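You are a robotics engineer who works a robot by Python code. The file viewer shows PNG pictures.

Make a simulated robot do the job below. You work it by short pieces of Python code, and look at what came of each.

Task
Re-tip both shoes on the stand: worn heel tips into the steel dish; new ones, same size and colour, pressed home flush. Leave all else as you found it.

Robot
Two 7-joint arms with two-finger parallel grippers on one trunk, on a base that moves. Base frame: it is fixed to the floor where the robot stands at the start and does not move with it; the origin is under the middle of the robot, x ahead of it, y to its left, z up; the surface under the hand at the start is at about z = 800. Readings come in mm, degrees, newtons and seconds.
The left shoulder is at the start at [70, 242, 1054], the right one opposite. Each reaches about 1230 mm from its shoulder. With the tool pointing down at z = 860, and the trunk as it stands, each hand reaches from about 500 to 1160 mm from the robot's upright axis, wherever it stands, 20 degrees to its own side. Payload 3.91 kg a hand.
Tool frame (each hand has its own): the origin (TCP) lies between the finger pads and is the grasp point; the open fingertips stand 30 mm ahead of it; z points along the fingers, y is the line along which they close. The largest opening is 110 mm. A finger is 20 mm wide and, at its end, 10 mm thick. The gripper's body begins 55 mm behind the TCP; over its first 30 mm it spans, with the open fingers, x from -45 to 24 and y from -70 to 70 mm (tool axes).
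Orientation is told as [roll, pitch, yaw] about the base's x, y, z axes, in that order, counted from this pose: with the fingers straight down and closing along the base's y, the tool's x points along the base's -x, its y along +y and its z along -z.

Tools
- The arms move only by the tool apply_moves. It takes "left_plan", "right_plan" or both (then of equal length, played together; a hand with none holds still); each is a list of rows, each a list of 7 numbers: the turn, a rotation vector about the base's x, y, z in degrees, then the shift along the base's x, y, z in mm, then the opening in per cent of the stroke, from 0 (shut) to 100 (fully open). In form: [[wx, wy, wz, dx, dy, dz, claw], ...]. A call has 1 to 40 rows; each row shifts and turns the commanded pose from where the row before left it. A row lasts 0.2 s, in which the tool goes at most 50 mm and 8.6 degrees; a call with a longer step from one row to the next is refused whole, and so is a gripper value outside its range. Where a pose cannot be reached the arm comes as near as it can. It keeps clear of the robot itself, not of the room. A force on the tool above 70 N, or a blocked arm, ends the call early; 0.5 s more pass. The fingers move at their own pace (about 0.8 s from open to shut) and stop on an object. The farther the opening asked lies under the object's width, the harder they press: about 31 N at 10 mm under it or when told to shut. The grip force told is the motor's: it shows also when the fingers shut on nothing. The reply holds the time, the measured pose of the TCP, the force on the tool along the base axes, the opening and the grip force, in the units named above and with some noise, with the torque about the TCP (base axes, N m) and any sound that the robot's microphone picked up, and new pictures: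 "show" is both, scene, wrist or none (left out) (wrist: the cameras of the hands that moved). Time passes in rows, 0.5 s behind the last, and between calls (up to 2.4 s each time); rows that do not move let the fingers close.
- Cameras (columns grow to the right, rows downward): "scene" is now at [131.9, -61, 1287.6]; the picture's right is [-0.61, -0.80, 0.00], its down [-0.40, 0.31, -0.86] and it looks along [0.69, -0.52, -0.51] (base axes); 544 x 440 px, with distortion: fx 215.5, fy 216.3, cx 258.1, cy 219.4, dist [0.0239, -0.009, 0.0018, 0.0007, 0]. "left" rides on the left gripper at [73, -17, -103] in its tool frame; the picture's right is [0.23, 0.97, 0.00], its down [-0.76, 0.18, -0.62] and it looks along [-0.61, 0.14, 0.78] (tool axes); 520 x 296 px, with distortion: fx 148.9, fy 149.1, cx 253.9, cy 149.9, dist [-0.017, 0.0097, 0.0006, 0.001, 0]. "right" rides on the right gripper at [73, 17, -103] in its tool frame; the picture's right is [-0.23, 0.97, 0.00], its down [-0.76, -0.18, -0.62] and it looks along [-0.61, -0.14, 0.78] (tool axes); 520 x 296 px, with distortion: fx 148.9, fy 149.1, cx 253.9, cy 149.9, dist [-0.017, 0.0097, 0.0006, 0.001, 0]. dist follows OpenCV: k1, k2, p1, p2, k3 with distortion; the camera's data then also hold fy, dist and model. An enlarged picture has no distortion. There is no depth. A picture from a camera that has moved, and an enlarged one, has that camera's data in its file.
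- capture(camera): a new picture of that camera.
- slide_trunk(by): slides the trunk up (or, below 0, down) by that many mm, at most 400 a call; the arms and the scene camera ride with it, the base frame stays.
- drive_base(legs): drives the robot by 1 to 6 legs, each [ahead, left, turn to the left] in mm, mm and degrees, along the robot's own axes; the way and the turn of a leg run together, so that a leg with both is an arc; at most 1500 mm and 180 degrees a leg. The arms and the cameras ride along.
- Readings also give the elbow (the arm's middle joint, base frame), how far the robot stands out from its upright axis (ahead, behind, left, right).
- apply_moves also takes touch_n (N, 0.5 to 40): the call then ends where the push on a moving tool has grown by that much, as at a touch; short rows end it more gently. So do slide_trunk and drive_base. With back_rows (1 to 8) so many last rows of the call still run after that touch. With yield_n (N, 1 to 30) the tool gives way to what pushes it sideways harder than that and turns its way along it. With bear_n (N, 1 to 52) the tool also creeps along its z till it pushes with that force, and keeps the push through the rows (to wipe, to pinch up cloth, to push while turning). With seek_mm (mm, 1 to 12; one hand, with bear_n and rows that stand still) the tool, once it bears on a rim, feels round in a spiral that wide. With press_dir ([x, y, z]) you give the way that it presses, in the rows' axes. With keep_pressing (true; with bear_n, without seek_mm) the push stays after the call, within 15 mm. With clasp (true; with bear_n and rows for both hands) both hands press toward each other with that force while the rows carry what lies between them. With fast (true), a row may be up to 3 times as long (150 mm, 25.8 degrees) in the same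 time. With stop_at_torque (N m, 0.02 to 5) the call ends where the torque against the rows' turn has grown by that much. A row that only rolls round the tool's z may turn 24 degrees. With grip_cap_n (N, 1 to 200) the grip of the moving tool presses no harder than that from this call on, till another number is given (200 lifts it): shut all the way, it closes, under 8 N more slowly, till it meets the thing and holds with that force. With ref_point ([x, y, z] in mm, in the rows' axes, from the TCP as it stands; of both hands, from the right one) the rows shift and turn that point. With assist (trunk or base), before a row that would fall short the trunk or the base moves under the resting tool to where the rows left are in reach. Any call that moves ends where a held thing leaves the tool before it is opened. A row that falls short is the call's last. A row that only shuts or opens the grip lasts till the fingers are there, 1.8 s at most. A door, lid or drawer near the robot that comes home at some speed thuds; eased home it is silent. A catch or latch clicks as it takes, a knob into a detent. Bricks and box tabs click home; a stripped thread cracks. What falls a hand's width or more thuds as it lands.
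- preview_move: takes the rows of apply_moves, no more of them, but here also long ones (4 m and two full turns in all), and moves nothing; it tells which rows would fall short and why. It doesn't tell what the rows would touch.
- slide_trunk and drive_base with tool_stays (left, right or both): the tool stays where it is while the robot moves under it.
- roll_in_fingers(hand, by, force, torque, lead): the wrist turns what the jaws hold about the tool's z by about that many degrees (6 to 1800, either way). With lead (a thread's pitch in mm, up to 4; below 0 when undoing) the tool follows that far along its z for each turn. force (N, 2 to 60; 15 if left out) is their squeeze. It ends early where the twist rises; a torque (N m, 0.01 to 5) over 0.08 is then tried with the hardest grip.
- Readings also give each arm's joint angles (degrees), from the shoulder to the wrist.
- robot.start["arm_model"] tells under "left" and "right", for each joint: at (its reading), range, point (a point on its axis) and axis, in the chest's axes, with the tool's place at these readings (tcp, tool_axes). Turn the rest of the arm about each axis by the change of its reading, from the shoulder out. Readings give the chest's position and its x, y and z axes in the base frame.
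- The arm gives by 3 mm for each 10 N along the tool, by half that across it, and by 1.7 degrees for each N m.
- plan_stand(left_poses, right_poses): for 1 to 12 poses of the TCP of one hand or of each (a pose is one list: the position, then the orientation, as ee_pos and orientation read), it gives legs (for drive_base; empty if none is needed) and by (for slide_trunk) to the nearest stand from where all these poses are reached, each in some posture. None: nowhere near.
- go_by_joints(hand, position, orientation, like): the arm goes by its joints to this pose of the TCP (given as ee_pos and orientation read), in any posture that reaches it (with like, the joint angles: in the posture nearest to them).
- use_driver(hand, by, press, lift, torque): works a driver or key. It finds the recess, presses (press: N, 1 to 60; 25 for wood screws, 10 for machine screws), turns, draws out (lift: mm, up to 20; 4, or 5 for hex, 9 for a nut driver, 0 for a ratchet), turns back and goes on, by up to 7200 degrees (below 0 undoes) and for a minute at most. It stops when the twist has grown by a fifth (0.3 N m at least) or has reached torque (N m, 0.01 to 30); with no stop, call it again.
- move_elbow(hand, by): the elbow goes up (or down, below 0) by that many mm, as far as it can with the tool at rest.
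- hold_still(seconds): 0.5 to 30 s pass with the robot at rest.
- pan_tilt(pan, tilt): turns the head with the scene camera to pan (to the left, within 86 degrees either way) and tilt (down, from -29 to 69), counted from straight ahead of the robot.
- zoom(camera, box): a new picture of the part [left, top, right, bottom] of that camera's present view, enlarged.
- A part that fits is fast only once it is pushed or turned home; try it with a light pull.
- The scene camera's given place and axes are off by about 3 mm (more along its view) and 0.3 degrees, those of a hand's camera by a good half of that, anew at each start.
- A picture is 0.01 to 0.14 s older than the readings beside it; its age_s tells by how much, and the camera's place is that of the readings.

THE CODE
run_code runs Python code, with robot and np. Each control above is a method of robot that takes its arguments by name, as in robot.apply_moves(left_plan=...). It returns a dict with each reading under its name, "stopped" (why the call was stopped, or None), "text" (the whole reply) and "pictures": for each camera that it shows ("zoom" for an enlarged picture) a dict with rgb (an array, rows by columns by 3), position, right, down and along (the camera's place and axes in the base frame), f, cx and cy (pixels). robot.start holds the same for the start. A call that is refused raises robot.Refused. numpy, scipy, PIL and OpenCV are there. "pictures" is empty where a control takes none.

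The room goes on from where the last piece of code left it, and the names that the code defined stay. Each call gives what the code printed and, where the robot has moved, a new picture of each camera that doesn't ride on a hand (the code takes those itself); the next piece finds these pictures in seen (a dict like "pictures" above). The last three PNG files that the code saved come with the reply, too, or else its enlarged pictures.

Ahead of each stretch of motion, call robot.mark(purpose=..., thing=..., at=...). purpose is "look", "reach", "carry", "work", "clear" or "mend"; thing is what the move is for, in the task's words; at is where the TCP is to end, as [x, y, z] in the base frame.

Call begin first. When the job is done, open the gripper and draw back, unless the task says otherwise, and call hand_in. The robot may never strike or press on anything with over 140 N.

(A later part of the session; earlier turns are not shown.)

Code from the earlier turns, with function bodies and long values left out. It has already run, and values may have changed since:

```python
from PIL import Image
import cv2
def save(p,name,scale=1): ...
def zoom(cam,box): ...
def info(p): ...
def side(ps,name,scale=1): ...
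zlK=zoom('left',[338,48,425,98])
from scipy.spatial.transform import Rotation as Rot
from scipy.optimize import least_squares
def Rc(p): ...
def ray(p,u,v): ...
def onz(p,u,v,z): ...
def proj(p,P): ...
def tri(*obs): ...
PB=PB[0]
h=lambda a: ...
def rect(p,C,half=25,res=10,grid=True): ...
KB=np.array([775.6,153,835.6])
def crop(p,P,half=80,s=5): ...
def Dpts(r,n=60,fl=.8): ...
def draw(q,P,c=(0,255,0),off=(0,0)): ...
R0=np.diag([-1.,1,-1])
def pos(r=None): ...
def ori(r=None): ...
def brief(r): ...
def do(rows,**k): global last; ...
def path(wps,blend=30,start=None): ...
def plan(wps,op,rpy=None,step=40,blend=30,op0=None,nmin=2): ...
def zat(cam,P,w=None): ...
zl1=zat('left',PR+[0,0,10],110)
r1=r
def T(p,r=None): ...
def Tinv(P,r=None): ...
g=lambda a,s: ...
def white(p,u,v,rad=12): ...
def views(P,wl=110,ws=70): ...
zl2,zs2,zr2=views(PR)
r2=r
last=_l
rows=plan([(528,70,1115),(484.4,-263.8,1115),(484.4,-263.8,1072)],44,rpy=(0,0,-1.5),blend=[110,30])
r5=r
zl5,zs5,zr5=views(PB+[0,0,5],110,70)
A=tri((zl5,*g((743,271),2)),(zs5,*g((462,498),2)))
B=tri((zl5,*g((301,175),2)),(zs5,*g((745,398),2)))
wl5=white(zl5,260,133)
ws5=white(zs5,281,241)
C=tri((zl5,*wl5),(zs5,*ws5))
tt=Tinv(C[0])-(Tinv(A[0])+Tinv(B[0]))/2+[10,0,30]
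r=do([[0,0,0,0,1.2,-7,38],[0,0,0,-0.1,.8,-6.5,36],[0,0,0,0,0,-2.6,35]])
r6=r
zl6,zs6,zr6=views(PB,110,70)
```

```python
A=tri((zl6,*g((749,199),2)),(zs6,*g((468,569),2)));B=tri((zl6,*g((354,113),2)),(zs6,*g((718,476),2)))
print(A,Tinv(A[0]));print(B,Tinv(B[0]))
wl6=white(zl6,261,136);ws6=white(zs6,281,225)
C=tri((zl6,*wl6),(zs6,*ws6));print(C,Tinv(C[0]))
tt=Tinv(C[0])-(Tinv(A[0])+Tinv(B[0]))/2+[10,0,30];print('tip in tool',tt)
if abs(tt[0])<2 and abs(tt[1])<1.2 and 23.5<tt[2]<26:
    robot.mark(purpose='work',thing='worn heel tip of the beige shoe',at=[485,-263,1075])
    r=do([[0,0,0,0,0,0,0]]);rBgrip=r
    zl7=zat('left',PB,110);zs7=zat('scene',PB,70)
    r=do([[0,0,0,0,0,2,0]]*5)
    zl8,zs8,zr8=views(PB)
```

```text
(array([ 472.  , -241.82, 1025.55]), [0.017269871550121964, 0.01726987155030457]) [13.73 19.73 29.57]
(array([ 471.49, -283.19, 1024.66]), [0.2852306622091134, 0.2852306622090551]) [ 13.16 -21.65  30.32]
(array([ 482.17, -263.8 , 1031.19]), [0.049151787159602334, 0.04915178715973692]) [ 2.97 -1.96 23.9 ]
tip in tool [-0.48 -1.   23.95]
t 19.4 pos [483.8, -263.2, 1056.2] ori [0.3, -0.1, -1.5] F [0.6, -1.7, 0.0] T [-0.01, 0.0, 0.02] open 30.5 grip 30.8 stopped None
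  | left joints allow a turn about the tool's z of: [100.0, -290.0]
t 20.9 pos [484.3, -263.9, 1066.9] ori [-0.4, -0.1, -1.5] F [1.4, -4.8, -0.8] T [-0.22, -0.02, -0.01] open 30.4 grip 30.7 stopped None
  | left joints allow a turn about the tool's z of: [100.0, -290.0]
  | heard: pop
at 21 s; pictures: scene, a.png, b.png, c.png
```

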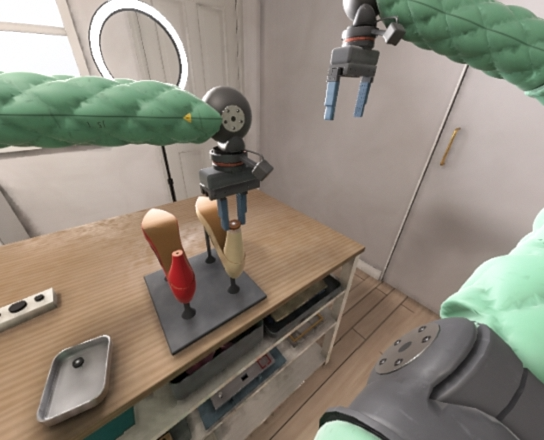

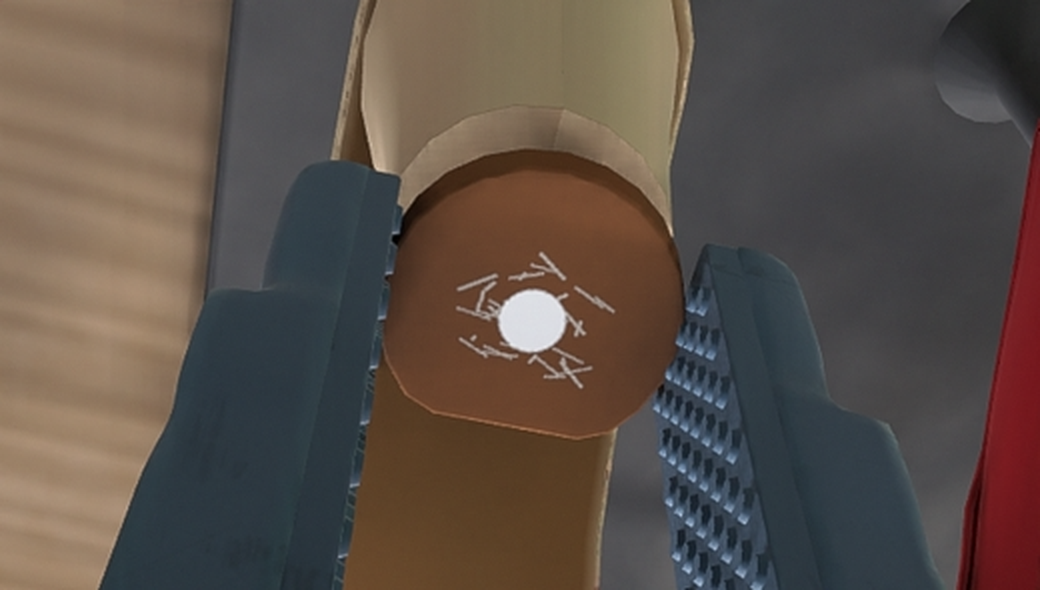

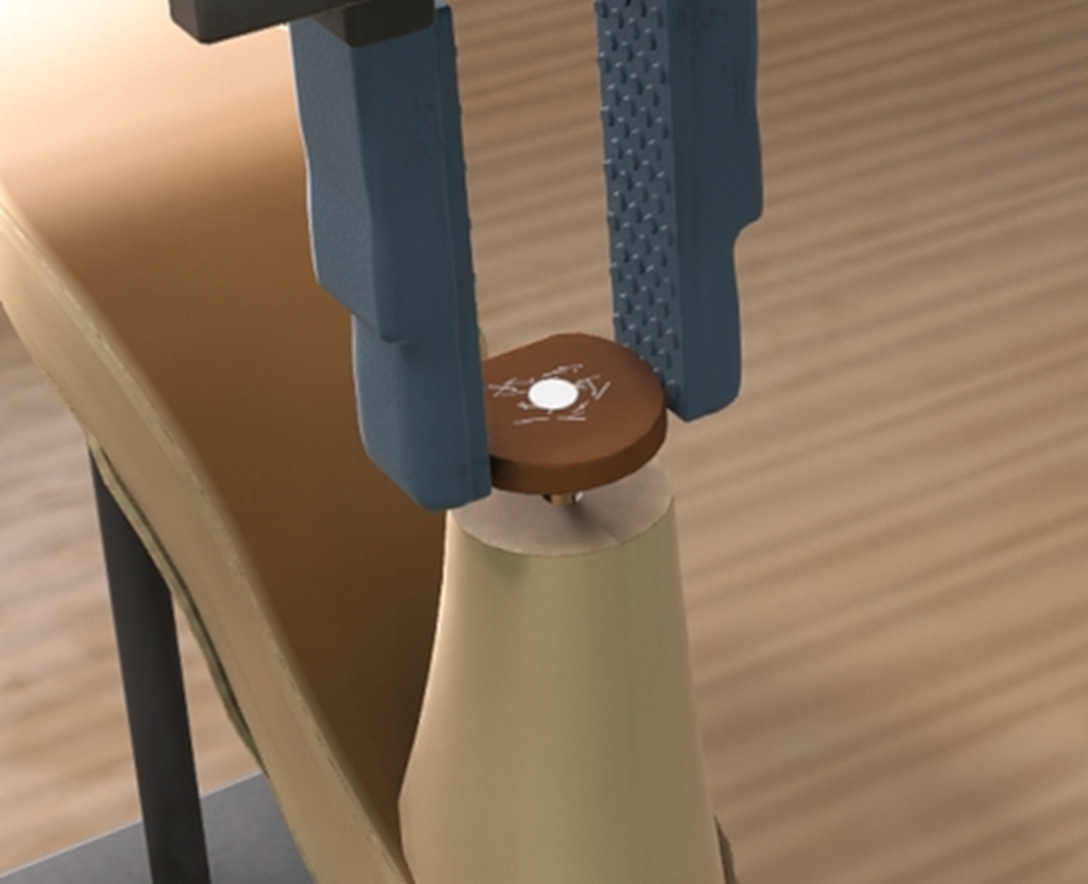

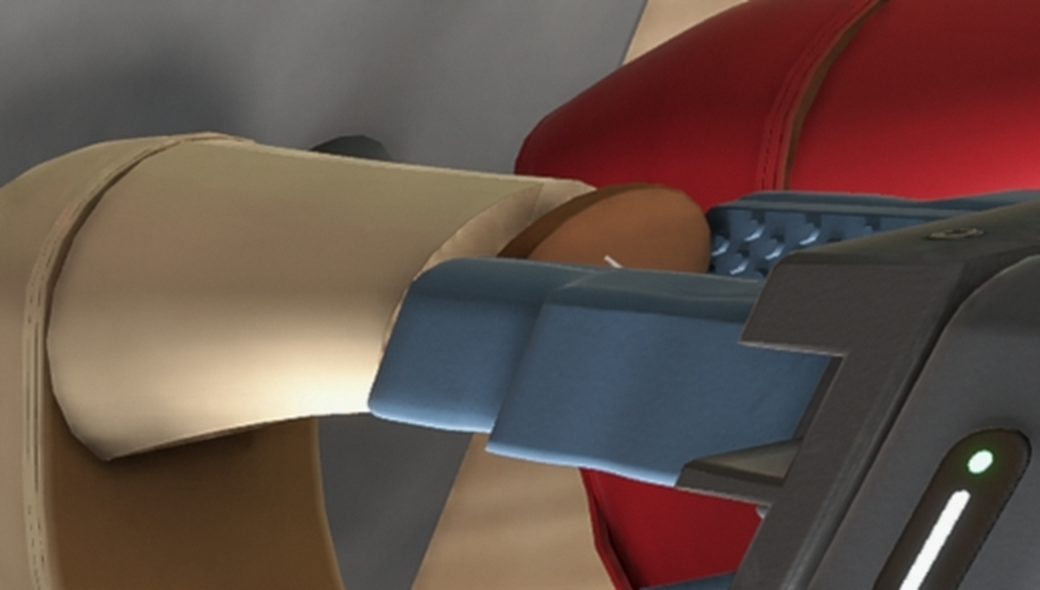

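```python
def plan_after(pre,*a,**k):
    global last
    _l=last;last=dict(last);last['left_ee_pos']=list(pos(_l)+np.sum([r[3:6] for r in pre],0))
    try: return pre+plan(*a,**k)
    finally: last=_l
robot.mark(purpose='carry',thing='worn tan heel tip to the steel dish',at=[492,92,849])
p=pos()
rows=plan_after([[0,0,0,0,-1,5,0],[0,0,0,0,0,9,0]],[(p[0],p[1],1118),(495,80,1118),(492,92,866)],0,blend=[19,120])
pv=robot.preview_move(left_plan=[[float(x) for x in r] for r in rows+[[0,0,0,0,0,-18,0]]])['text'];print(pv)
if pv.startswith('every'):
    r=do(rows)
    za=zat('scene',T([0,0,35]),90);zb=zat('left',T([0,0,35]),260);zsBh=zat('scene',PB,60)
    save(za,'a.png',2);save(zb,'b.png',2);zrBh=zat('right',PB);side([zsBh,zrBh],'c.png',1.4)
```

```text
every row is in reach
t 25.5 pos [491.3, 92.5, 865.2] ori [-0.1, -0.1, -1.4] F [0.0, 0.0, -0.6] T [0.04, 0.03, -0.01] open 30.4 grip 30.9 stopped None
  | left joints allow a turn about the tool's z of: [80.0, -260.0]
at 26 s; pictures: scene, a.png, b.png, c.png
```

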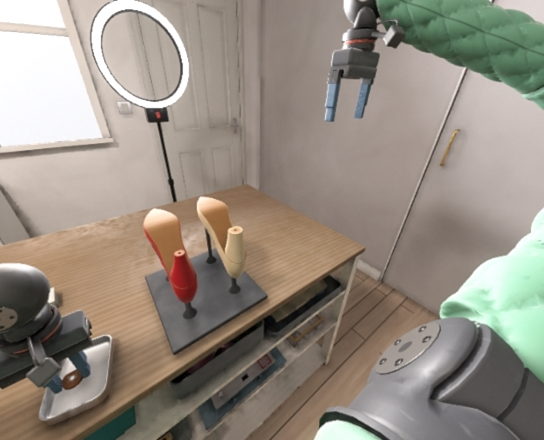

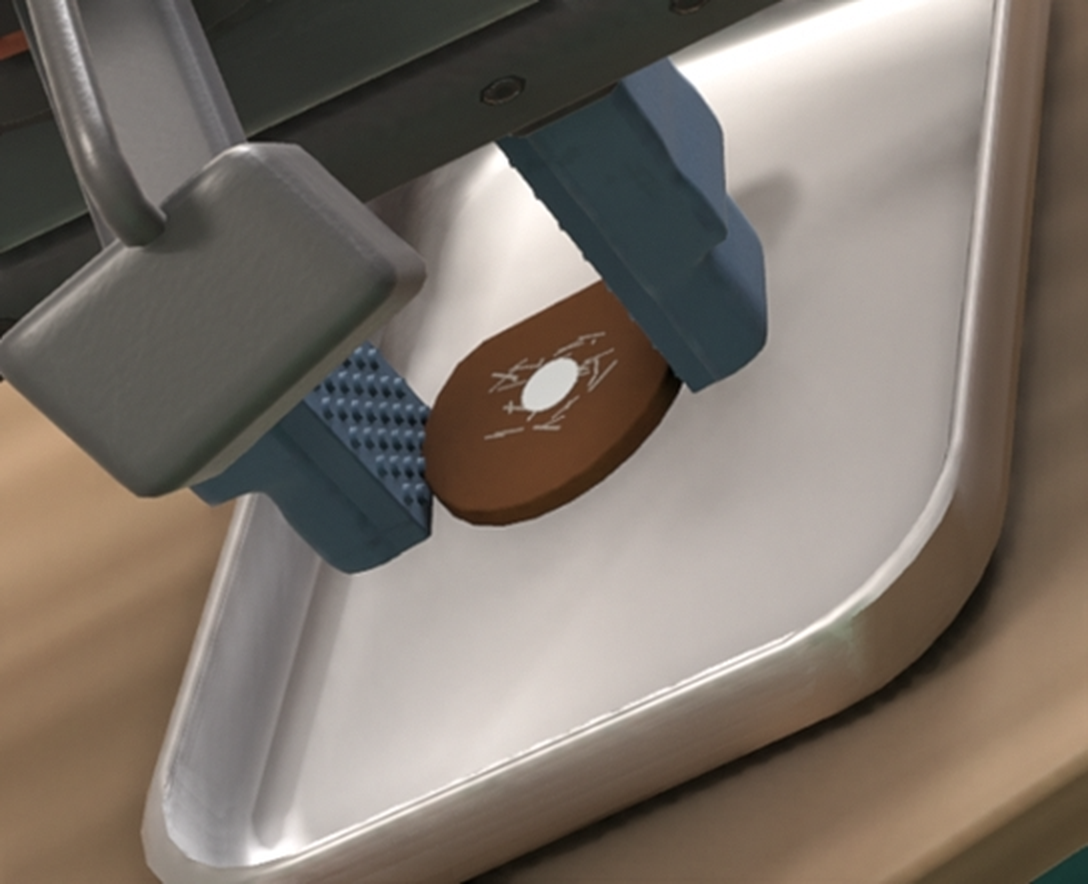

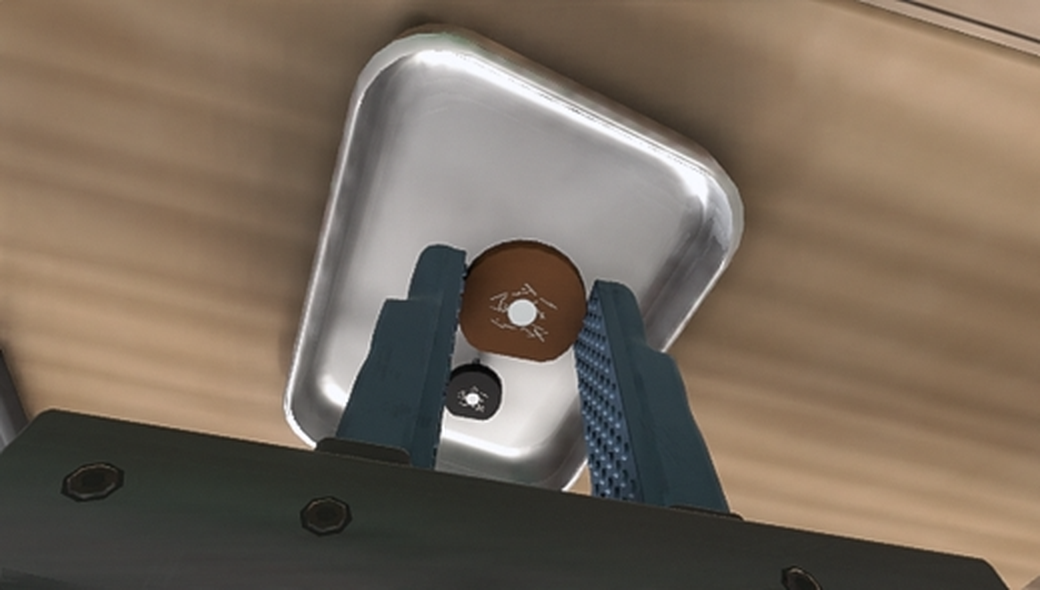

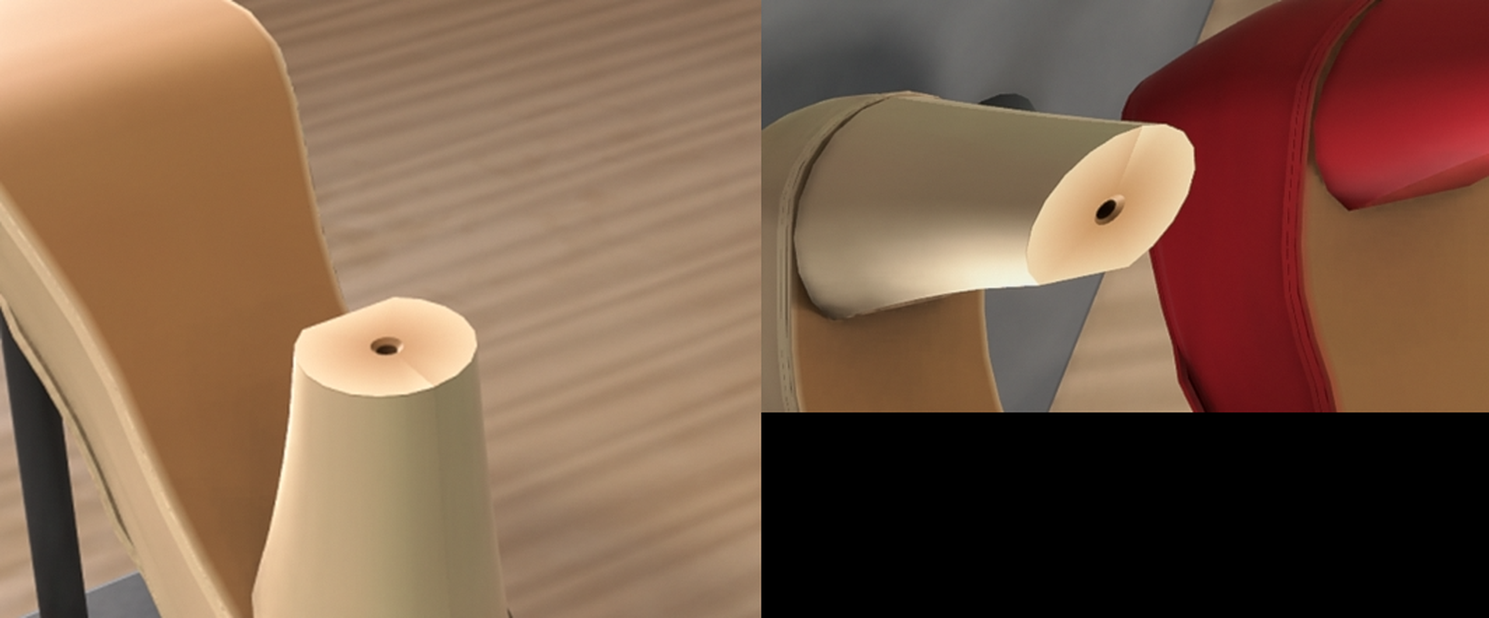

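```python
r=do([[0,0,0,0,0,-5,0]]*2+[[0,0,0,0,0,-3,0]]*2+[[0,0,0,0,0,-2,0]],touch_n=2.5)
robot.mark(purpose='clear',thing='worn tan heel tip in the steel dish',at=list(pos()))
r=do([[0,0,0,0,0,0,42]])
zb=zat('left',T([0,0,35]),260);save(zb,'c.png',1.5)
robot.mark(purpose='reach',thing='new small black heel tip',at=[775.6,153,858])
p=pos()
rows=plan_after([[0,0,0,0,0,8,42],[0,0,0,0,0,18,42]],[(p[0]+5,p[1],925),(775.6,153,925),(775.6,153,878)],23.5,rpy=(0,0,3.2),op0=46,blend=[25,25])
r=do(rows);r9=r
zl9=zat('left',KB+[0,0,5],110);zs9=zat('scene',KB+[0,0,5],70);save(zl9,'a.png',2);save(zs9,'b.png',2)
```

```text
t 27.2 pos [493.6, 93.5, 849.3] ori [-0.1, -0.1, -1.4] F [1.1, 0.5, 0.9] T [0.03, -0.01, -0.02] open 30.4 grip 30.4 stopped stopped in row 5 (left hand): the force on the tool changed by as much as was asked; the commanded pose now lies on the row's line, as far along as the tool got
  | left joints allow a turn about the tool's z of: [80.0, -260.0]
  | stopped in row 5 (left hand): the force on the tool changed by as much as was asked; the commanded pose now lies on the row's line, as far along as the tool got
t 27.8 pos [491.7, 92.7, 849.2] ori [0.0, 0.0, -1.4] F [-1.2, 0.0, 0.1] T [-0.04, -0.01, 0.02] open 46.1 grip 0.1 stopped None
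  | left joints allow a turn about the tool's z of: [80.0, -260.0]
t 31.3 pos [775.8, 153.6, 878.2] ori [0.2, 0.1, 2.7] F [-0.4, 0.2, 1.0] T [-0.02, -0.02, -0.04] open 23.3 grip 0.1 stopped None
  | left joints allow a turn about the tool's z of: [50.0, -290.0]
at 31 s; pictures: scene, c.png, a.png, b.png
```

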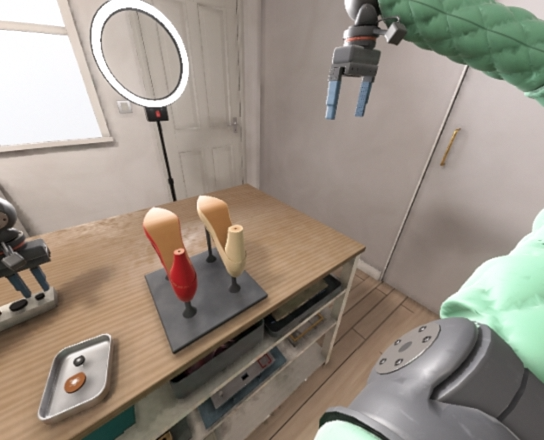

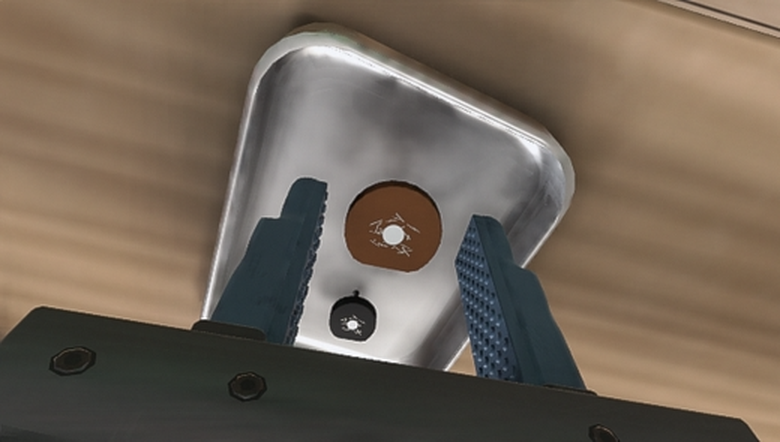

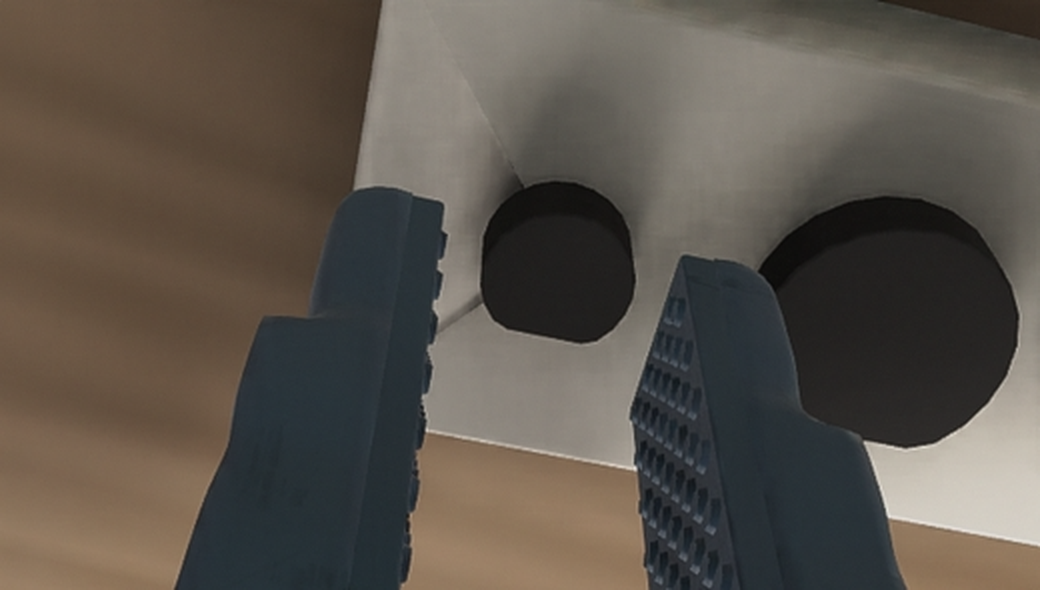

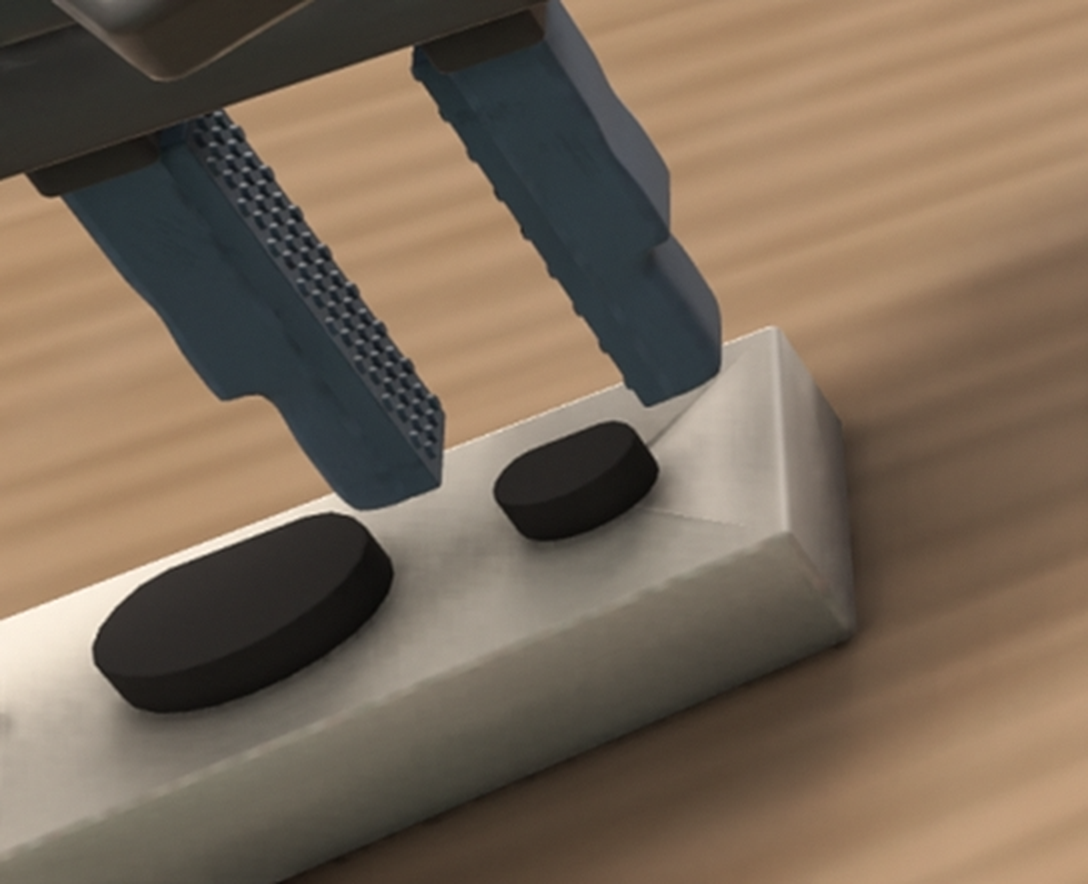

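```python
from scipy.spatial import ConvexHull
from scipy.ndimage import map_coordinates
def toolcam(p,a,b,op,r=None,hand=False):
    # camera in tool frame, shifted so that the near inner fingertip corners (a:+y, b:-y) fit
    M=R0.T@ori(r).inv().as_matrix();q=dict(p)
    if hand:
        Rm=RHAND;q['position']=np.array([73.,-17,-103])
    else:
        Rm=M@Rc(p);q['position']=Tinv(p['position'],r)
    q['right'],q['down'],q['along']=Rm.T
    sh=[]
    for uv,s in ((a,1),(b,-1)):
        if uv is None: continue
        P=np.array([10,s*(op/2+1.0),30]);o,d=ray(q,*uv);e=P-o;sh.append(e-d*(e@d))
    q['position']=q['position']+np.mean(sh,0);print('shift',np.round(sh,2).tolist());return q
Rs=[R0.T@ori(rr).inv().as_matrix()@Rc(p) for p,rr in [(zl1,r1),(zl2,r2),(zl5,r5),(zl6,r6),(zl9,r9),(zlK,robot.start)]]
RHAND=Rot.from_matrix(Rs).mean().as_matrix();print(RHAND.T)
def prism(x,r,th=8,fl=.8):
    # x: top centre (tool frame), yaw about base z (deg), optional tilts
    D=Dpts(r,80,fl)[:-1];P=np.vstack([D,D-[0,0,th]])
    tl=x[4:6] if len(x)>4 else (0,0)
    return Rot.from_euler('zyx',[x[3],tl[0],tl[1]],degrees=True).apply(P)@R0+np.array(x[:3])
def hulld(q,P,pts):
    H=ConvexHull(proj(q,P));return (pts@H.equations[:,:2].T+H.equations[:,2]).max(1)
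def edges(p,c,angs,rmin,rmax,fn=lambda im:im.mean(2)):
    G=cv2.GaussianBlur(fn(p['rgb'].astype(float)),(0,0),.7);out=[]
    for a in np.radians(angs):
        t=np.arange(rmin,rmax,.1);v=map_coordinates(G,[c[1]+t*np.sin(a),c[0]+t*np.cos(a)],order=3,mode='nearest')
        i=np.argmax(np.gradient(v));out.append([c[0]+t[i]*np.cos(a),c[1]+t[i]*np.sin(a)])
    return np.array(out)
def show(qs,x,r,name,hf=(70,70),pts=None):
    out=[]
    for i,q in enumerate(qs):
        c=crop(q,np.array(x[:3])+[0,0,4],hf[i],350/hf[i]);c['rgb']=(255*(c['rgb']/255.)**.6).astype(np.uint8);P=prism(x,r);n=len(P)//2
        draw(c,np.vstack([P[:n],P[:1]]));draw(c,np.vstack([P[n:],P[n:n+1]]),(0,255,255));out.append(c['rgb'][:699,:699])
    Image.fromarray(np.concatenate(out,1)).save(name)
ql=toolcam(zl9,g((683,255),2),g((444,203),2),23.3,hand=True);qs=toolcam(zs9,g((441,486),2),g((648,407),2),23.3)
el=edges(zl9,(279,131),np.arange(0,360,6),28,48);es=edges(zs9,(288,240),np.arange(0,360,6),18,46)
f=lambda x:np.r_[hulld(ql,prism(x[:4],x[4],x[5],x[6]),el),hulld(qs,prism(x[:4],x[4],x[5],x[6]),es)]
s=least_squares(f,[0,0,43,0,8.8,8,.8],loss='soft_l1',f_scale=.5);print(s.x,np.median(abs(s.fun)))
show([ql,qs],s.x[:4],s.x[4],'a.png');x9=s.x
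```

```text
[[ 0.23  0.97  0.  ]
 [-0.76  0.18 -0.62]
 [-0.61  0.14  0.78]]
shift [[-1.66, -0.18, -0.72], [-1.67, 0.07, -0.77]]
shift [[-0.26, 3.6, -1.93], [-0.41, 3.45, -1.9]]
code6:8: RuntimeWarning: invalid value encountered in arccos
  a0=np.arccos(fl);a=np.linspace(a0,2*np.pi-a0,n)
Traceback (most recent call last):
  File "code20", line 41, in <module>
    s=least_squares(f,[0,0,43,0,8.8,8,.8],loss='soft_l1',f_scale=.5);print(s.x,np.median(abs(s.fun)))
  File "code20", line 40, in <lambda>
    f=lambda x:np.r_[hulld(ql,prism(x[:4],x[4],x[5],x[6]),el),hulld(qs,prism(x[:4],x[4],x[5],x[6]),es)]
                     ~~~~~^^^^^^^^^^^^^^^^^^^^^^^^^^^^^^^^^^^
  File "code20", line 25, in hulld
    H=ConvexHull(proj(q,P));return (pts@H.equations[:,:2].T+H.equations[:,2]).max(1)
ValueError: Points cannot contain NaN
at 31 s; pictures: none, as the robot has not moved
```

```python
s0=least_squares(lambda x:f(np.r_[x,0,8.8,8,.8]),[0,0,43],loss='soft_l1',f_scale=.5);print(s0.x)
s=least_squares(f,np.r_[s0.x,0,8.8,8,.8],bounds=([-9,-9,30,-15,7,6,.7],[9,9,60,15,10,10,.9]),loss='soft_l1',f_scale=.3);print(s.x,np.median(abs(s.fun)))
show([ql,qs],s.x[:4],s.x[4],'a.png');x9=s.x
# block edge direction in the tool frame
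a=onz(ql,*g((428,431),2),x9[2]+8);b=onz(ql,*g((1036,545),2),x9[2]+8);print(a,b,np.degrees(np.arctan2(b[0]-a[0],b[1]-a[1])))
```

```text
[-2.49  2.56 42.91]
[-2.74  2.46 43.11  0.13  9.04  8.12  0.81] 0.26877299490936934
[-31.96  -8.19  51.11] [-31.47  79.27  51.11] 0.31747642776527124
at 31 s; pictures: a.png
```

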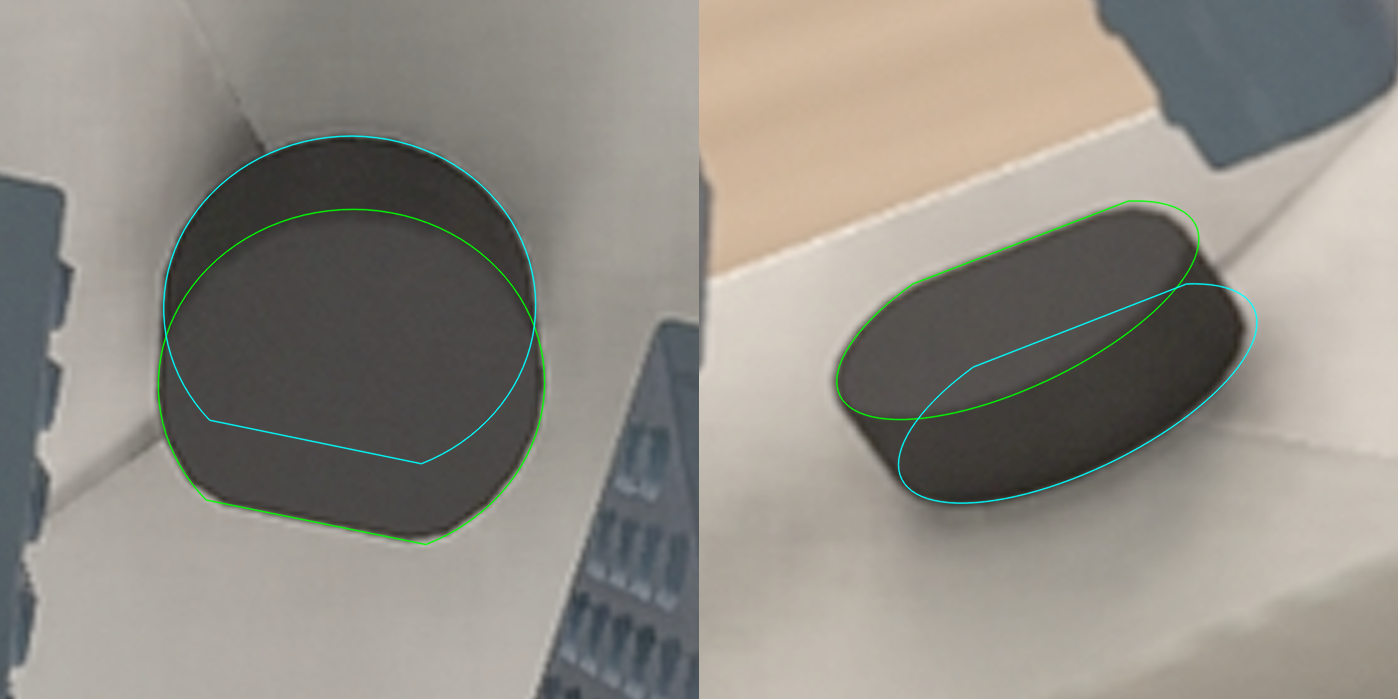

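```python
o=23.5/1.1
r=do([[0,0,0,2.0,1.9,-4,o],[0,0,0,.5,.5,-7,o],[0,0,0,0,0,-5.5,o],[0,0,0,0,0,-2.6,o]],touch_n=5);r10=r
zl10=zat('left',KB,110);zs10=zat('scene',KB,70);save(zl10,'a.png',2);save(zs10,'b.png',2)
```

```text
t 32.5 pos [779.6, 156.0, 858.7] ori [0.2, 0.2, 2.7] F [0.3, -0.9, 0.2] T [0.01, 0.03, 0.0] open 23.3 grip 0.1 stopped None
  | left joints allow a turn about the tool's z of: [50.0, -290.0]
at 33 s; pictures: scene, a.png, b.png
```

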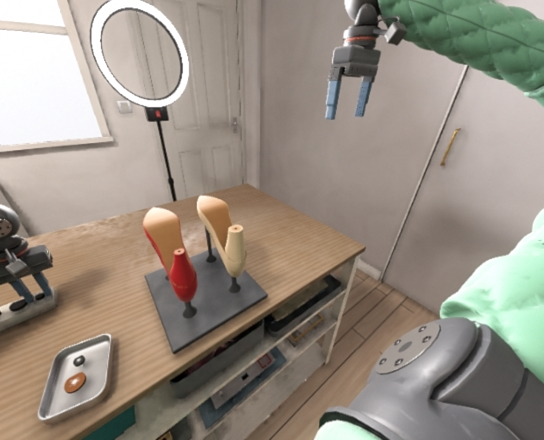

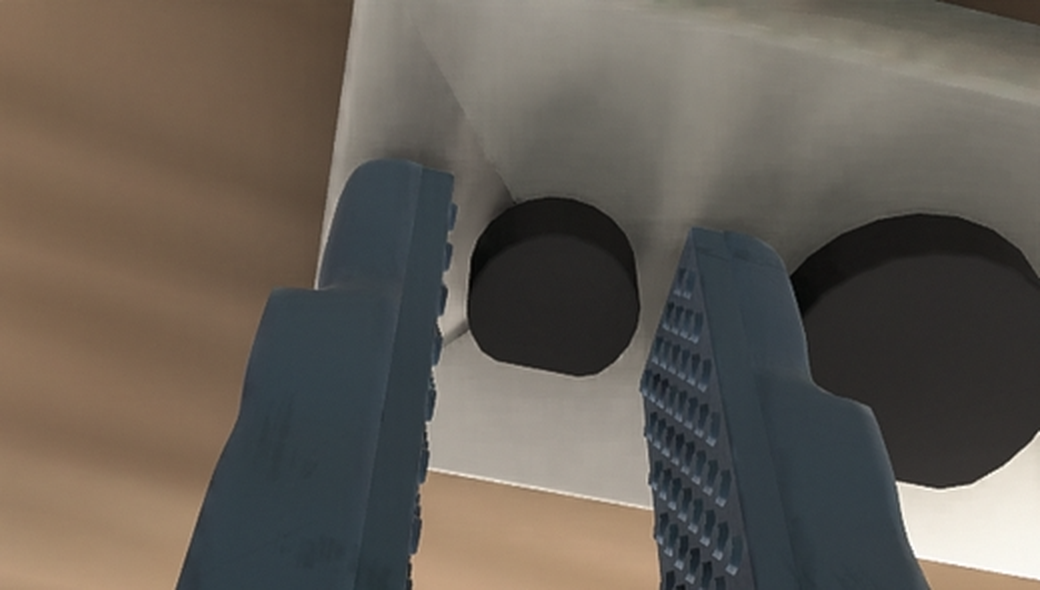

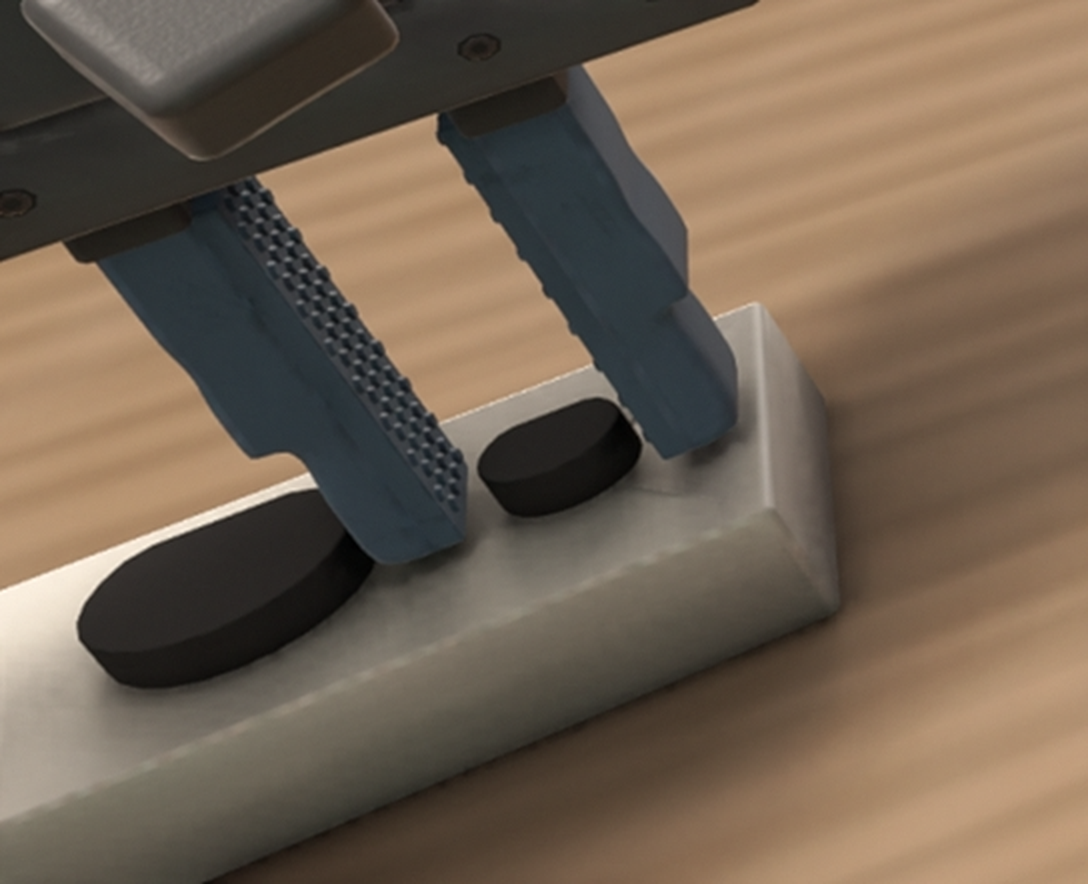

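```python
ql=toolcam(zl10,g((693,227),2),g((454,175),2),23.3,hand=True);qs=toolcam(zs10,g((464,541),2),g((667,460),2),23.3)
el=edges(zl10,(277,144),np.arange(0,360,6),34,50);es=edges(zs10,(280,228),np.arange(0,360,6),18,46)
s0=least_squares(lambda x:f(np.r_[x,9,8,.8]),[0,0,24,0],loss='soft_l1',f_scale=.3);print(s0.x);x10=s0.x
if abs(x10[0])<1.5 and abs(x10[1])<1 and 23<x10[2]<25.5:
    r=do([[0,0,0,0,0,0,0]])
    robot.mark(purpose='carry',thing='new small black heel tip to the red shoe',at=[480.6,-134.5,1076])
    r=do([[0,0,0,0,0,2,0],[0,0,0,0,0,3,0],[0,0,0,0,0,4,0],[0,0,0,0,0,5,0],[0,0,0,0,0,6,0],[0,0,0,0,0,6,0]])
    zl11=zat('left',T([0,0,30]),110);zs11=zat('scene',KB+[0,0,10],70);save(zl11,'a.png',2);save(zs11,'b.png',2)
```

```text
shift [[-1.62, -0.18, -0.7], [-1.64, 0.06, -0.75]]
shift [[-0.53, 2.88, -1.96], [-0.53, 2.91, -1.81]]
[ 0.3  -0.04 23.98 -0.01]
t 33.1 pos [779.7, 155.6, 859.1] ori [0.2, -0.1, 3.0] F [0.3, -0.1, 0.1] T [-0.03, 0.01, 0.03] open 16.2 grip 31.1 stopped None
  | left joints allow a turn about the tool's z of: [50.0, -290.0]
t 34.8 pos [778.3, 157.0, 883.8] ori [0.2, -0.1, 3.0] F [-0.4, -0.2, 0.7] T [-0.02, 0.0, 0.03] open 16.2 grip 30.8 stopped None
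  | left joints allow a turn about the tool's z of: [50.0, -290.0]
at 35 s; pictures: scene, a.png, b.png
```

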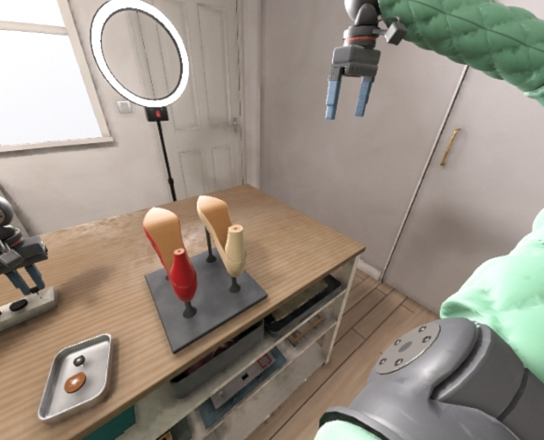

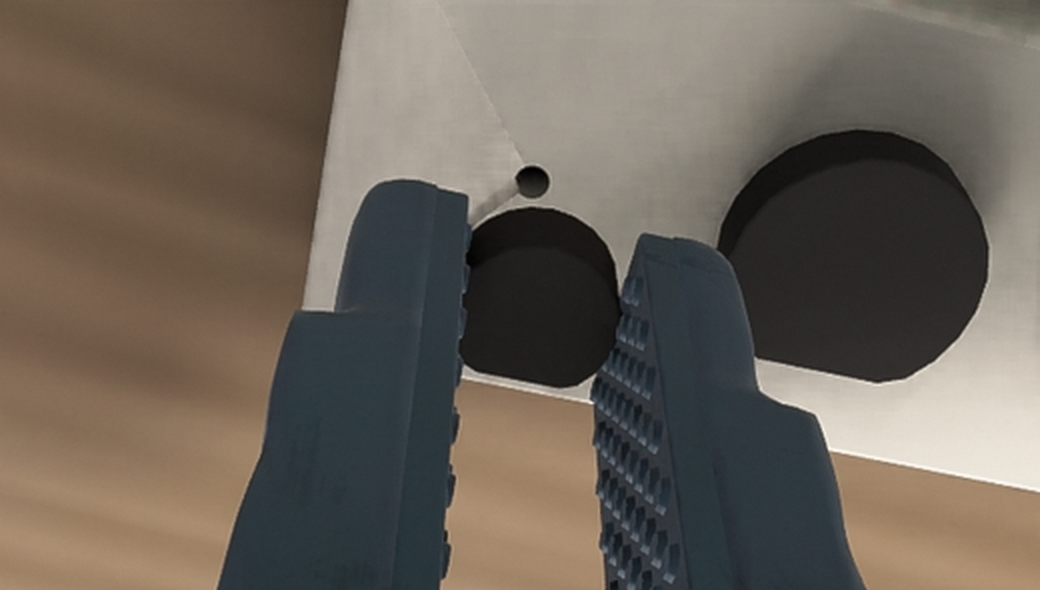

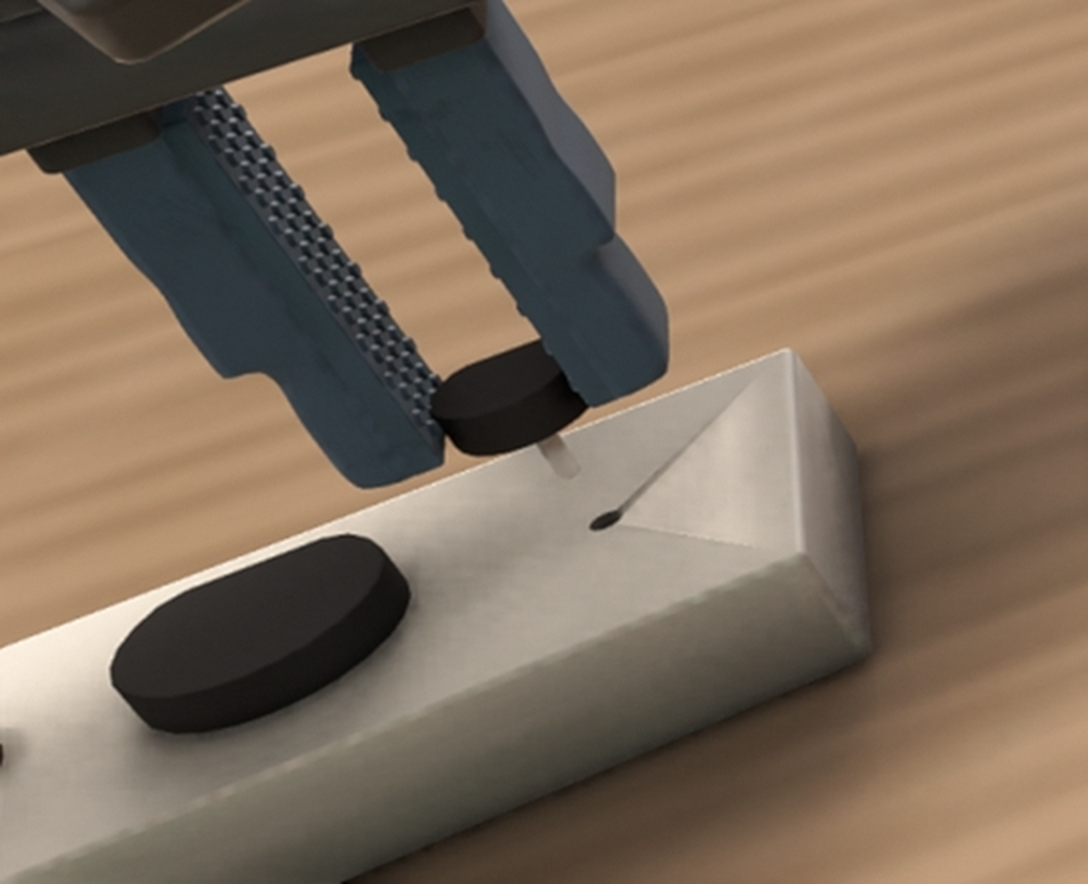

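```python
p=pos()
rows=plan([(750,125,1125),(481,-134.3,1125),(481,-134.3,1083)],0,rpy=(0,0,-1.7),blend=[120,30])
r=do(rows);r12=r
HR=np.array([481,-134,1025.])
zl12,zs12,zr12=views(HR+[0,0,15],90,60)
```

```text
t 39.4 pos [480.2, -135.1, 1084.9] ori [-0.2, 0.2, -1.8] F [-0.7, 0.1, -0.5] T [0.0, -0.01, 0.01] open 16.2 grip 31.2 stopped None
  | left joints allow a turn about the tool's z of: [100.0, -310.0]
at 39 s; pictures: scene, a.png, b.png, c.png
```

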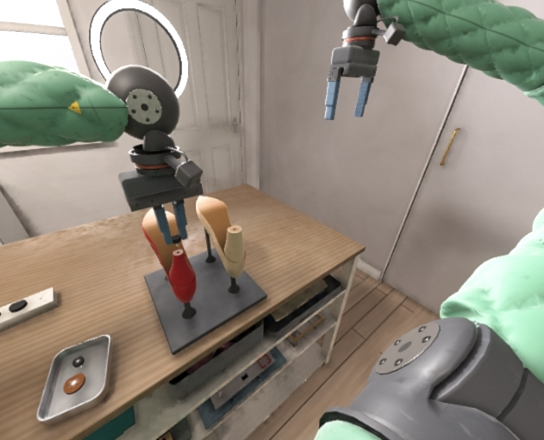

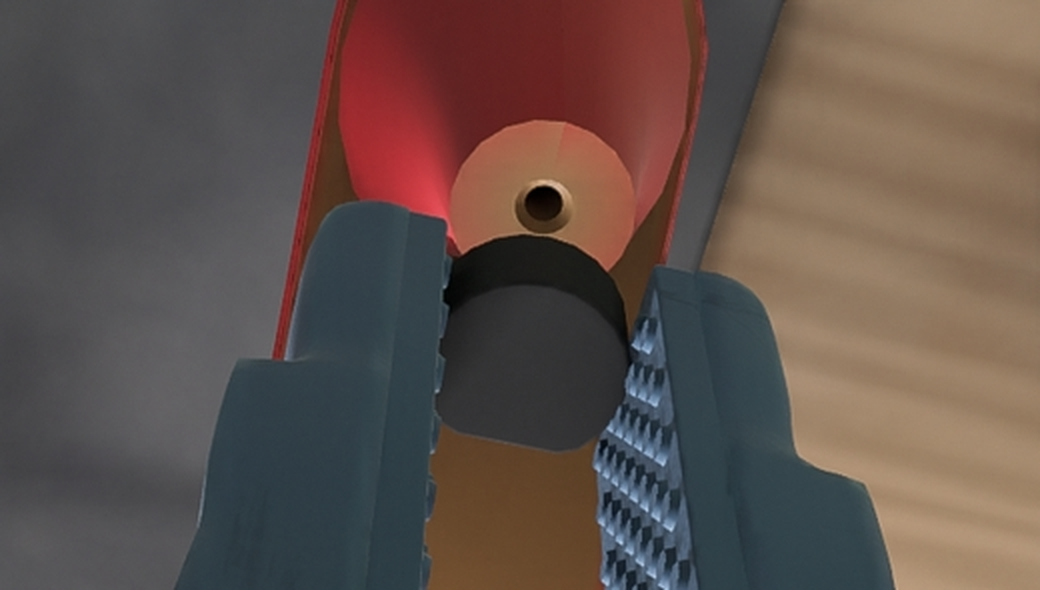

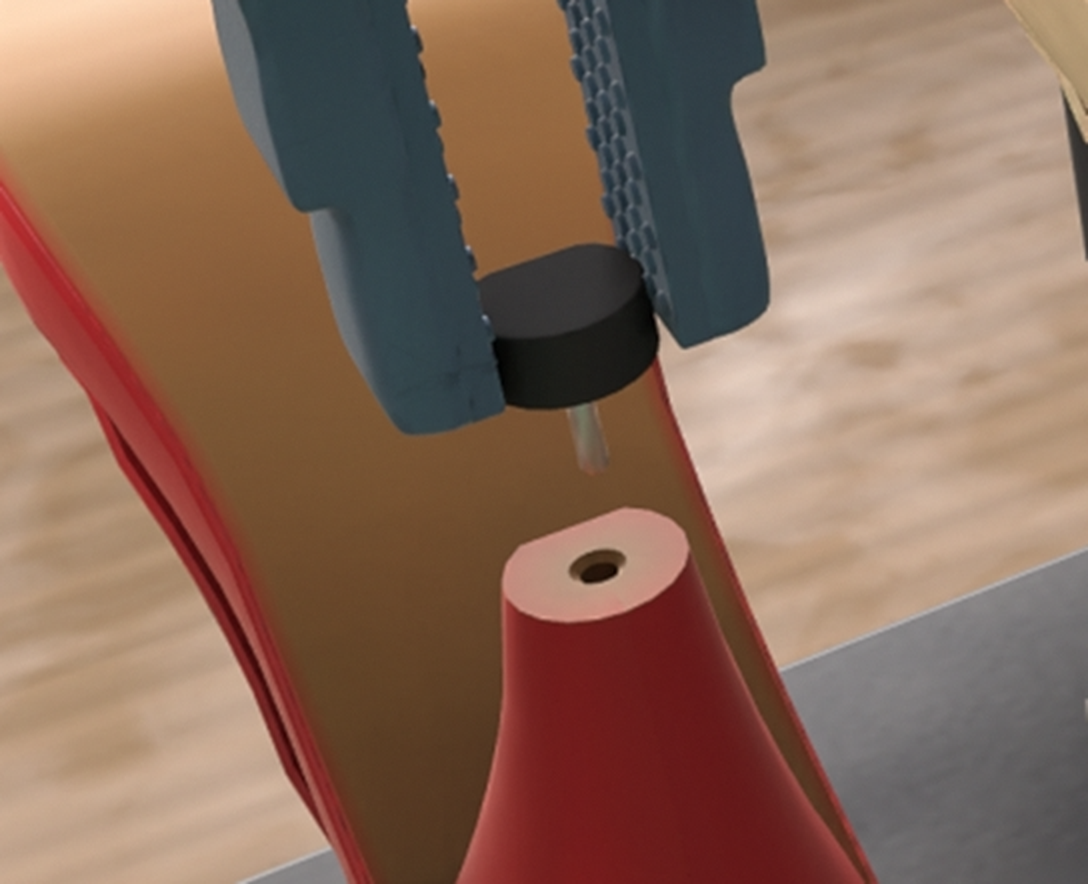

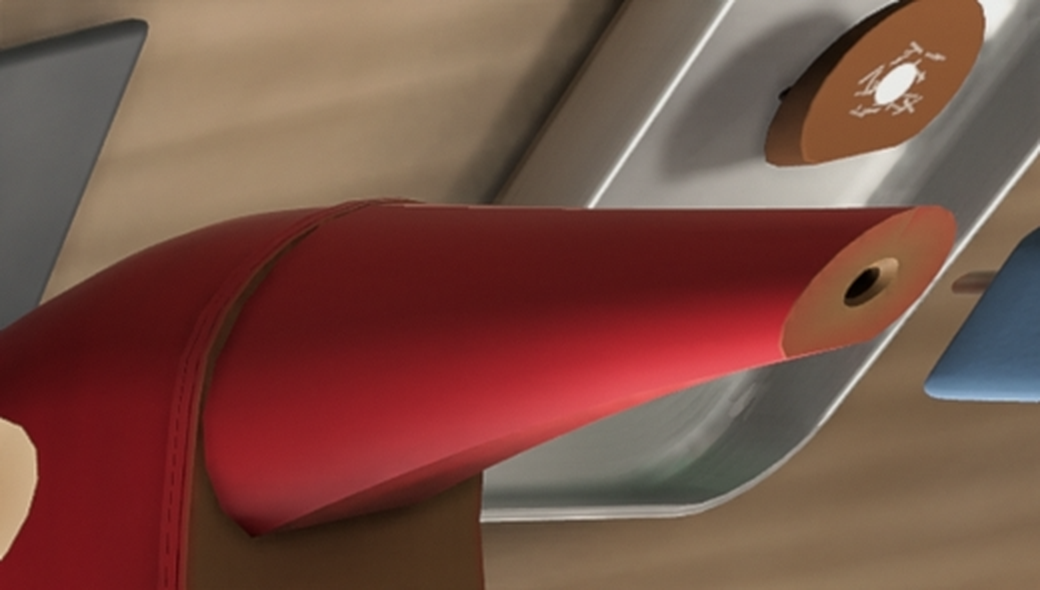

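```python
Ph=tri((zs12,*g((598,567),2)),(zr12,*g((872,282),2)));Pp=tri((zs12,*g((594,467),2)),(zr12,*g((958,285),2)));print(Ph,Pp,'hole-pin',Ph[0]-Pp[0])
ql=toolcam(zl12,g((656,264),2),g((447,220),2),16.2,hand=True);qs=toolcam(zs12,g((506,412),2),g((685,349),2),16.2)
Ht=tri((ql,*g((544,206),2)),(qs,*g((598,567),2)));print('hole in tool',Ht)
print('pin',onz(qs,*g((594,467),2),46))
show([ql,qs],[.3,0,24,0],9,'a.png',hf=(80,80))
Image.fromarray(np.concatenate([rect(zs12,Ph[0],15,20),rect(zr12,Ph[0],15,20)],1)).save('b.png')
```

```text
(array([ 480.95, -134.8 , 1025.31]), [2.3160246306263543, 2.3160246306264063]) (array([ 481.14, -136.82, 1037.36]), [2.215025269062661, 2.215025269062583]) hole-pin [ -0.2    2.02 -12.05]
shift [[-1.77, -0.13, -0.78], [-1.67, 0.05, -0.77]]
shift [[-1.34, 2.7, -1.32], [-1.36, 2.38, -1.25]]
hole in tool (array([ 0.27,  2.1 , 59.09]), [0.20047929024495298, 0.2004792902449563])
pin [ 1.31  0.55 46.  ]
at 39 s; pictures: a.png, b.png
```

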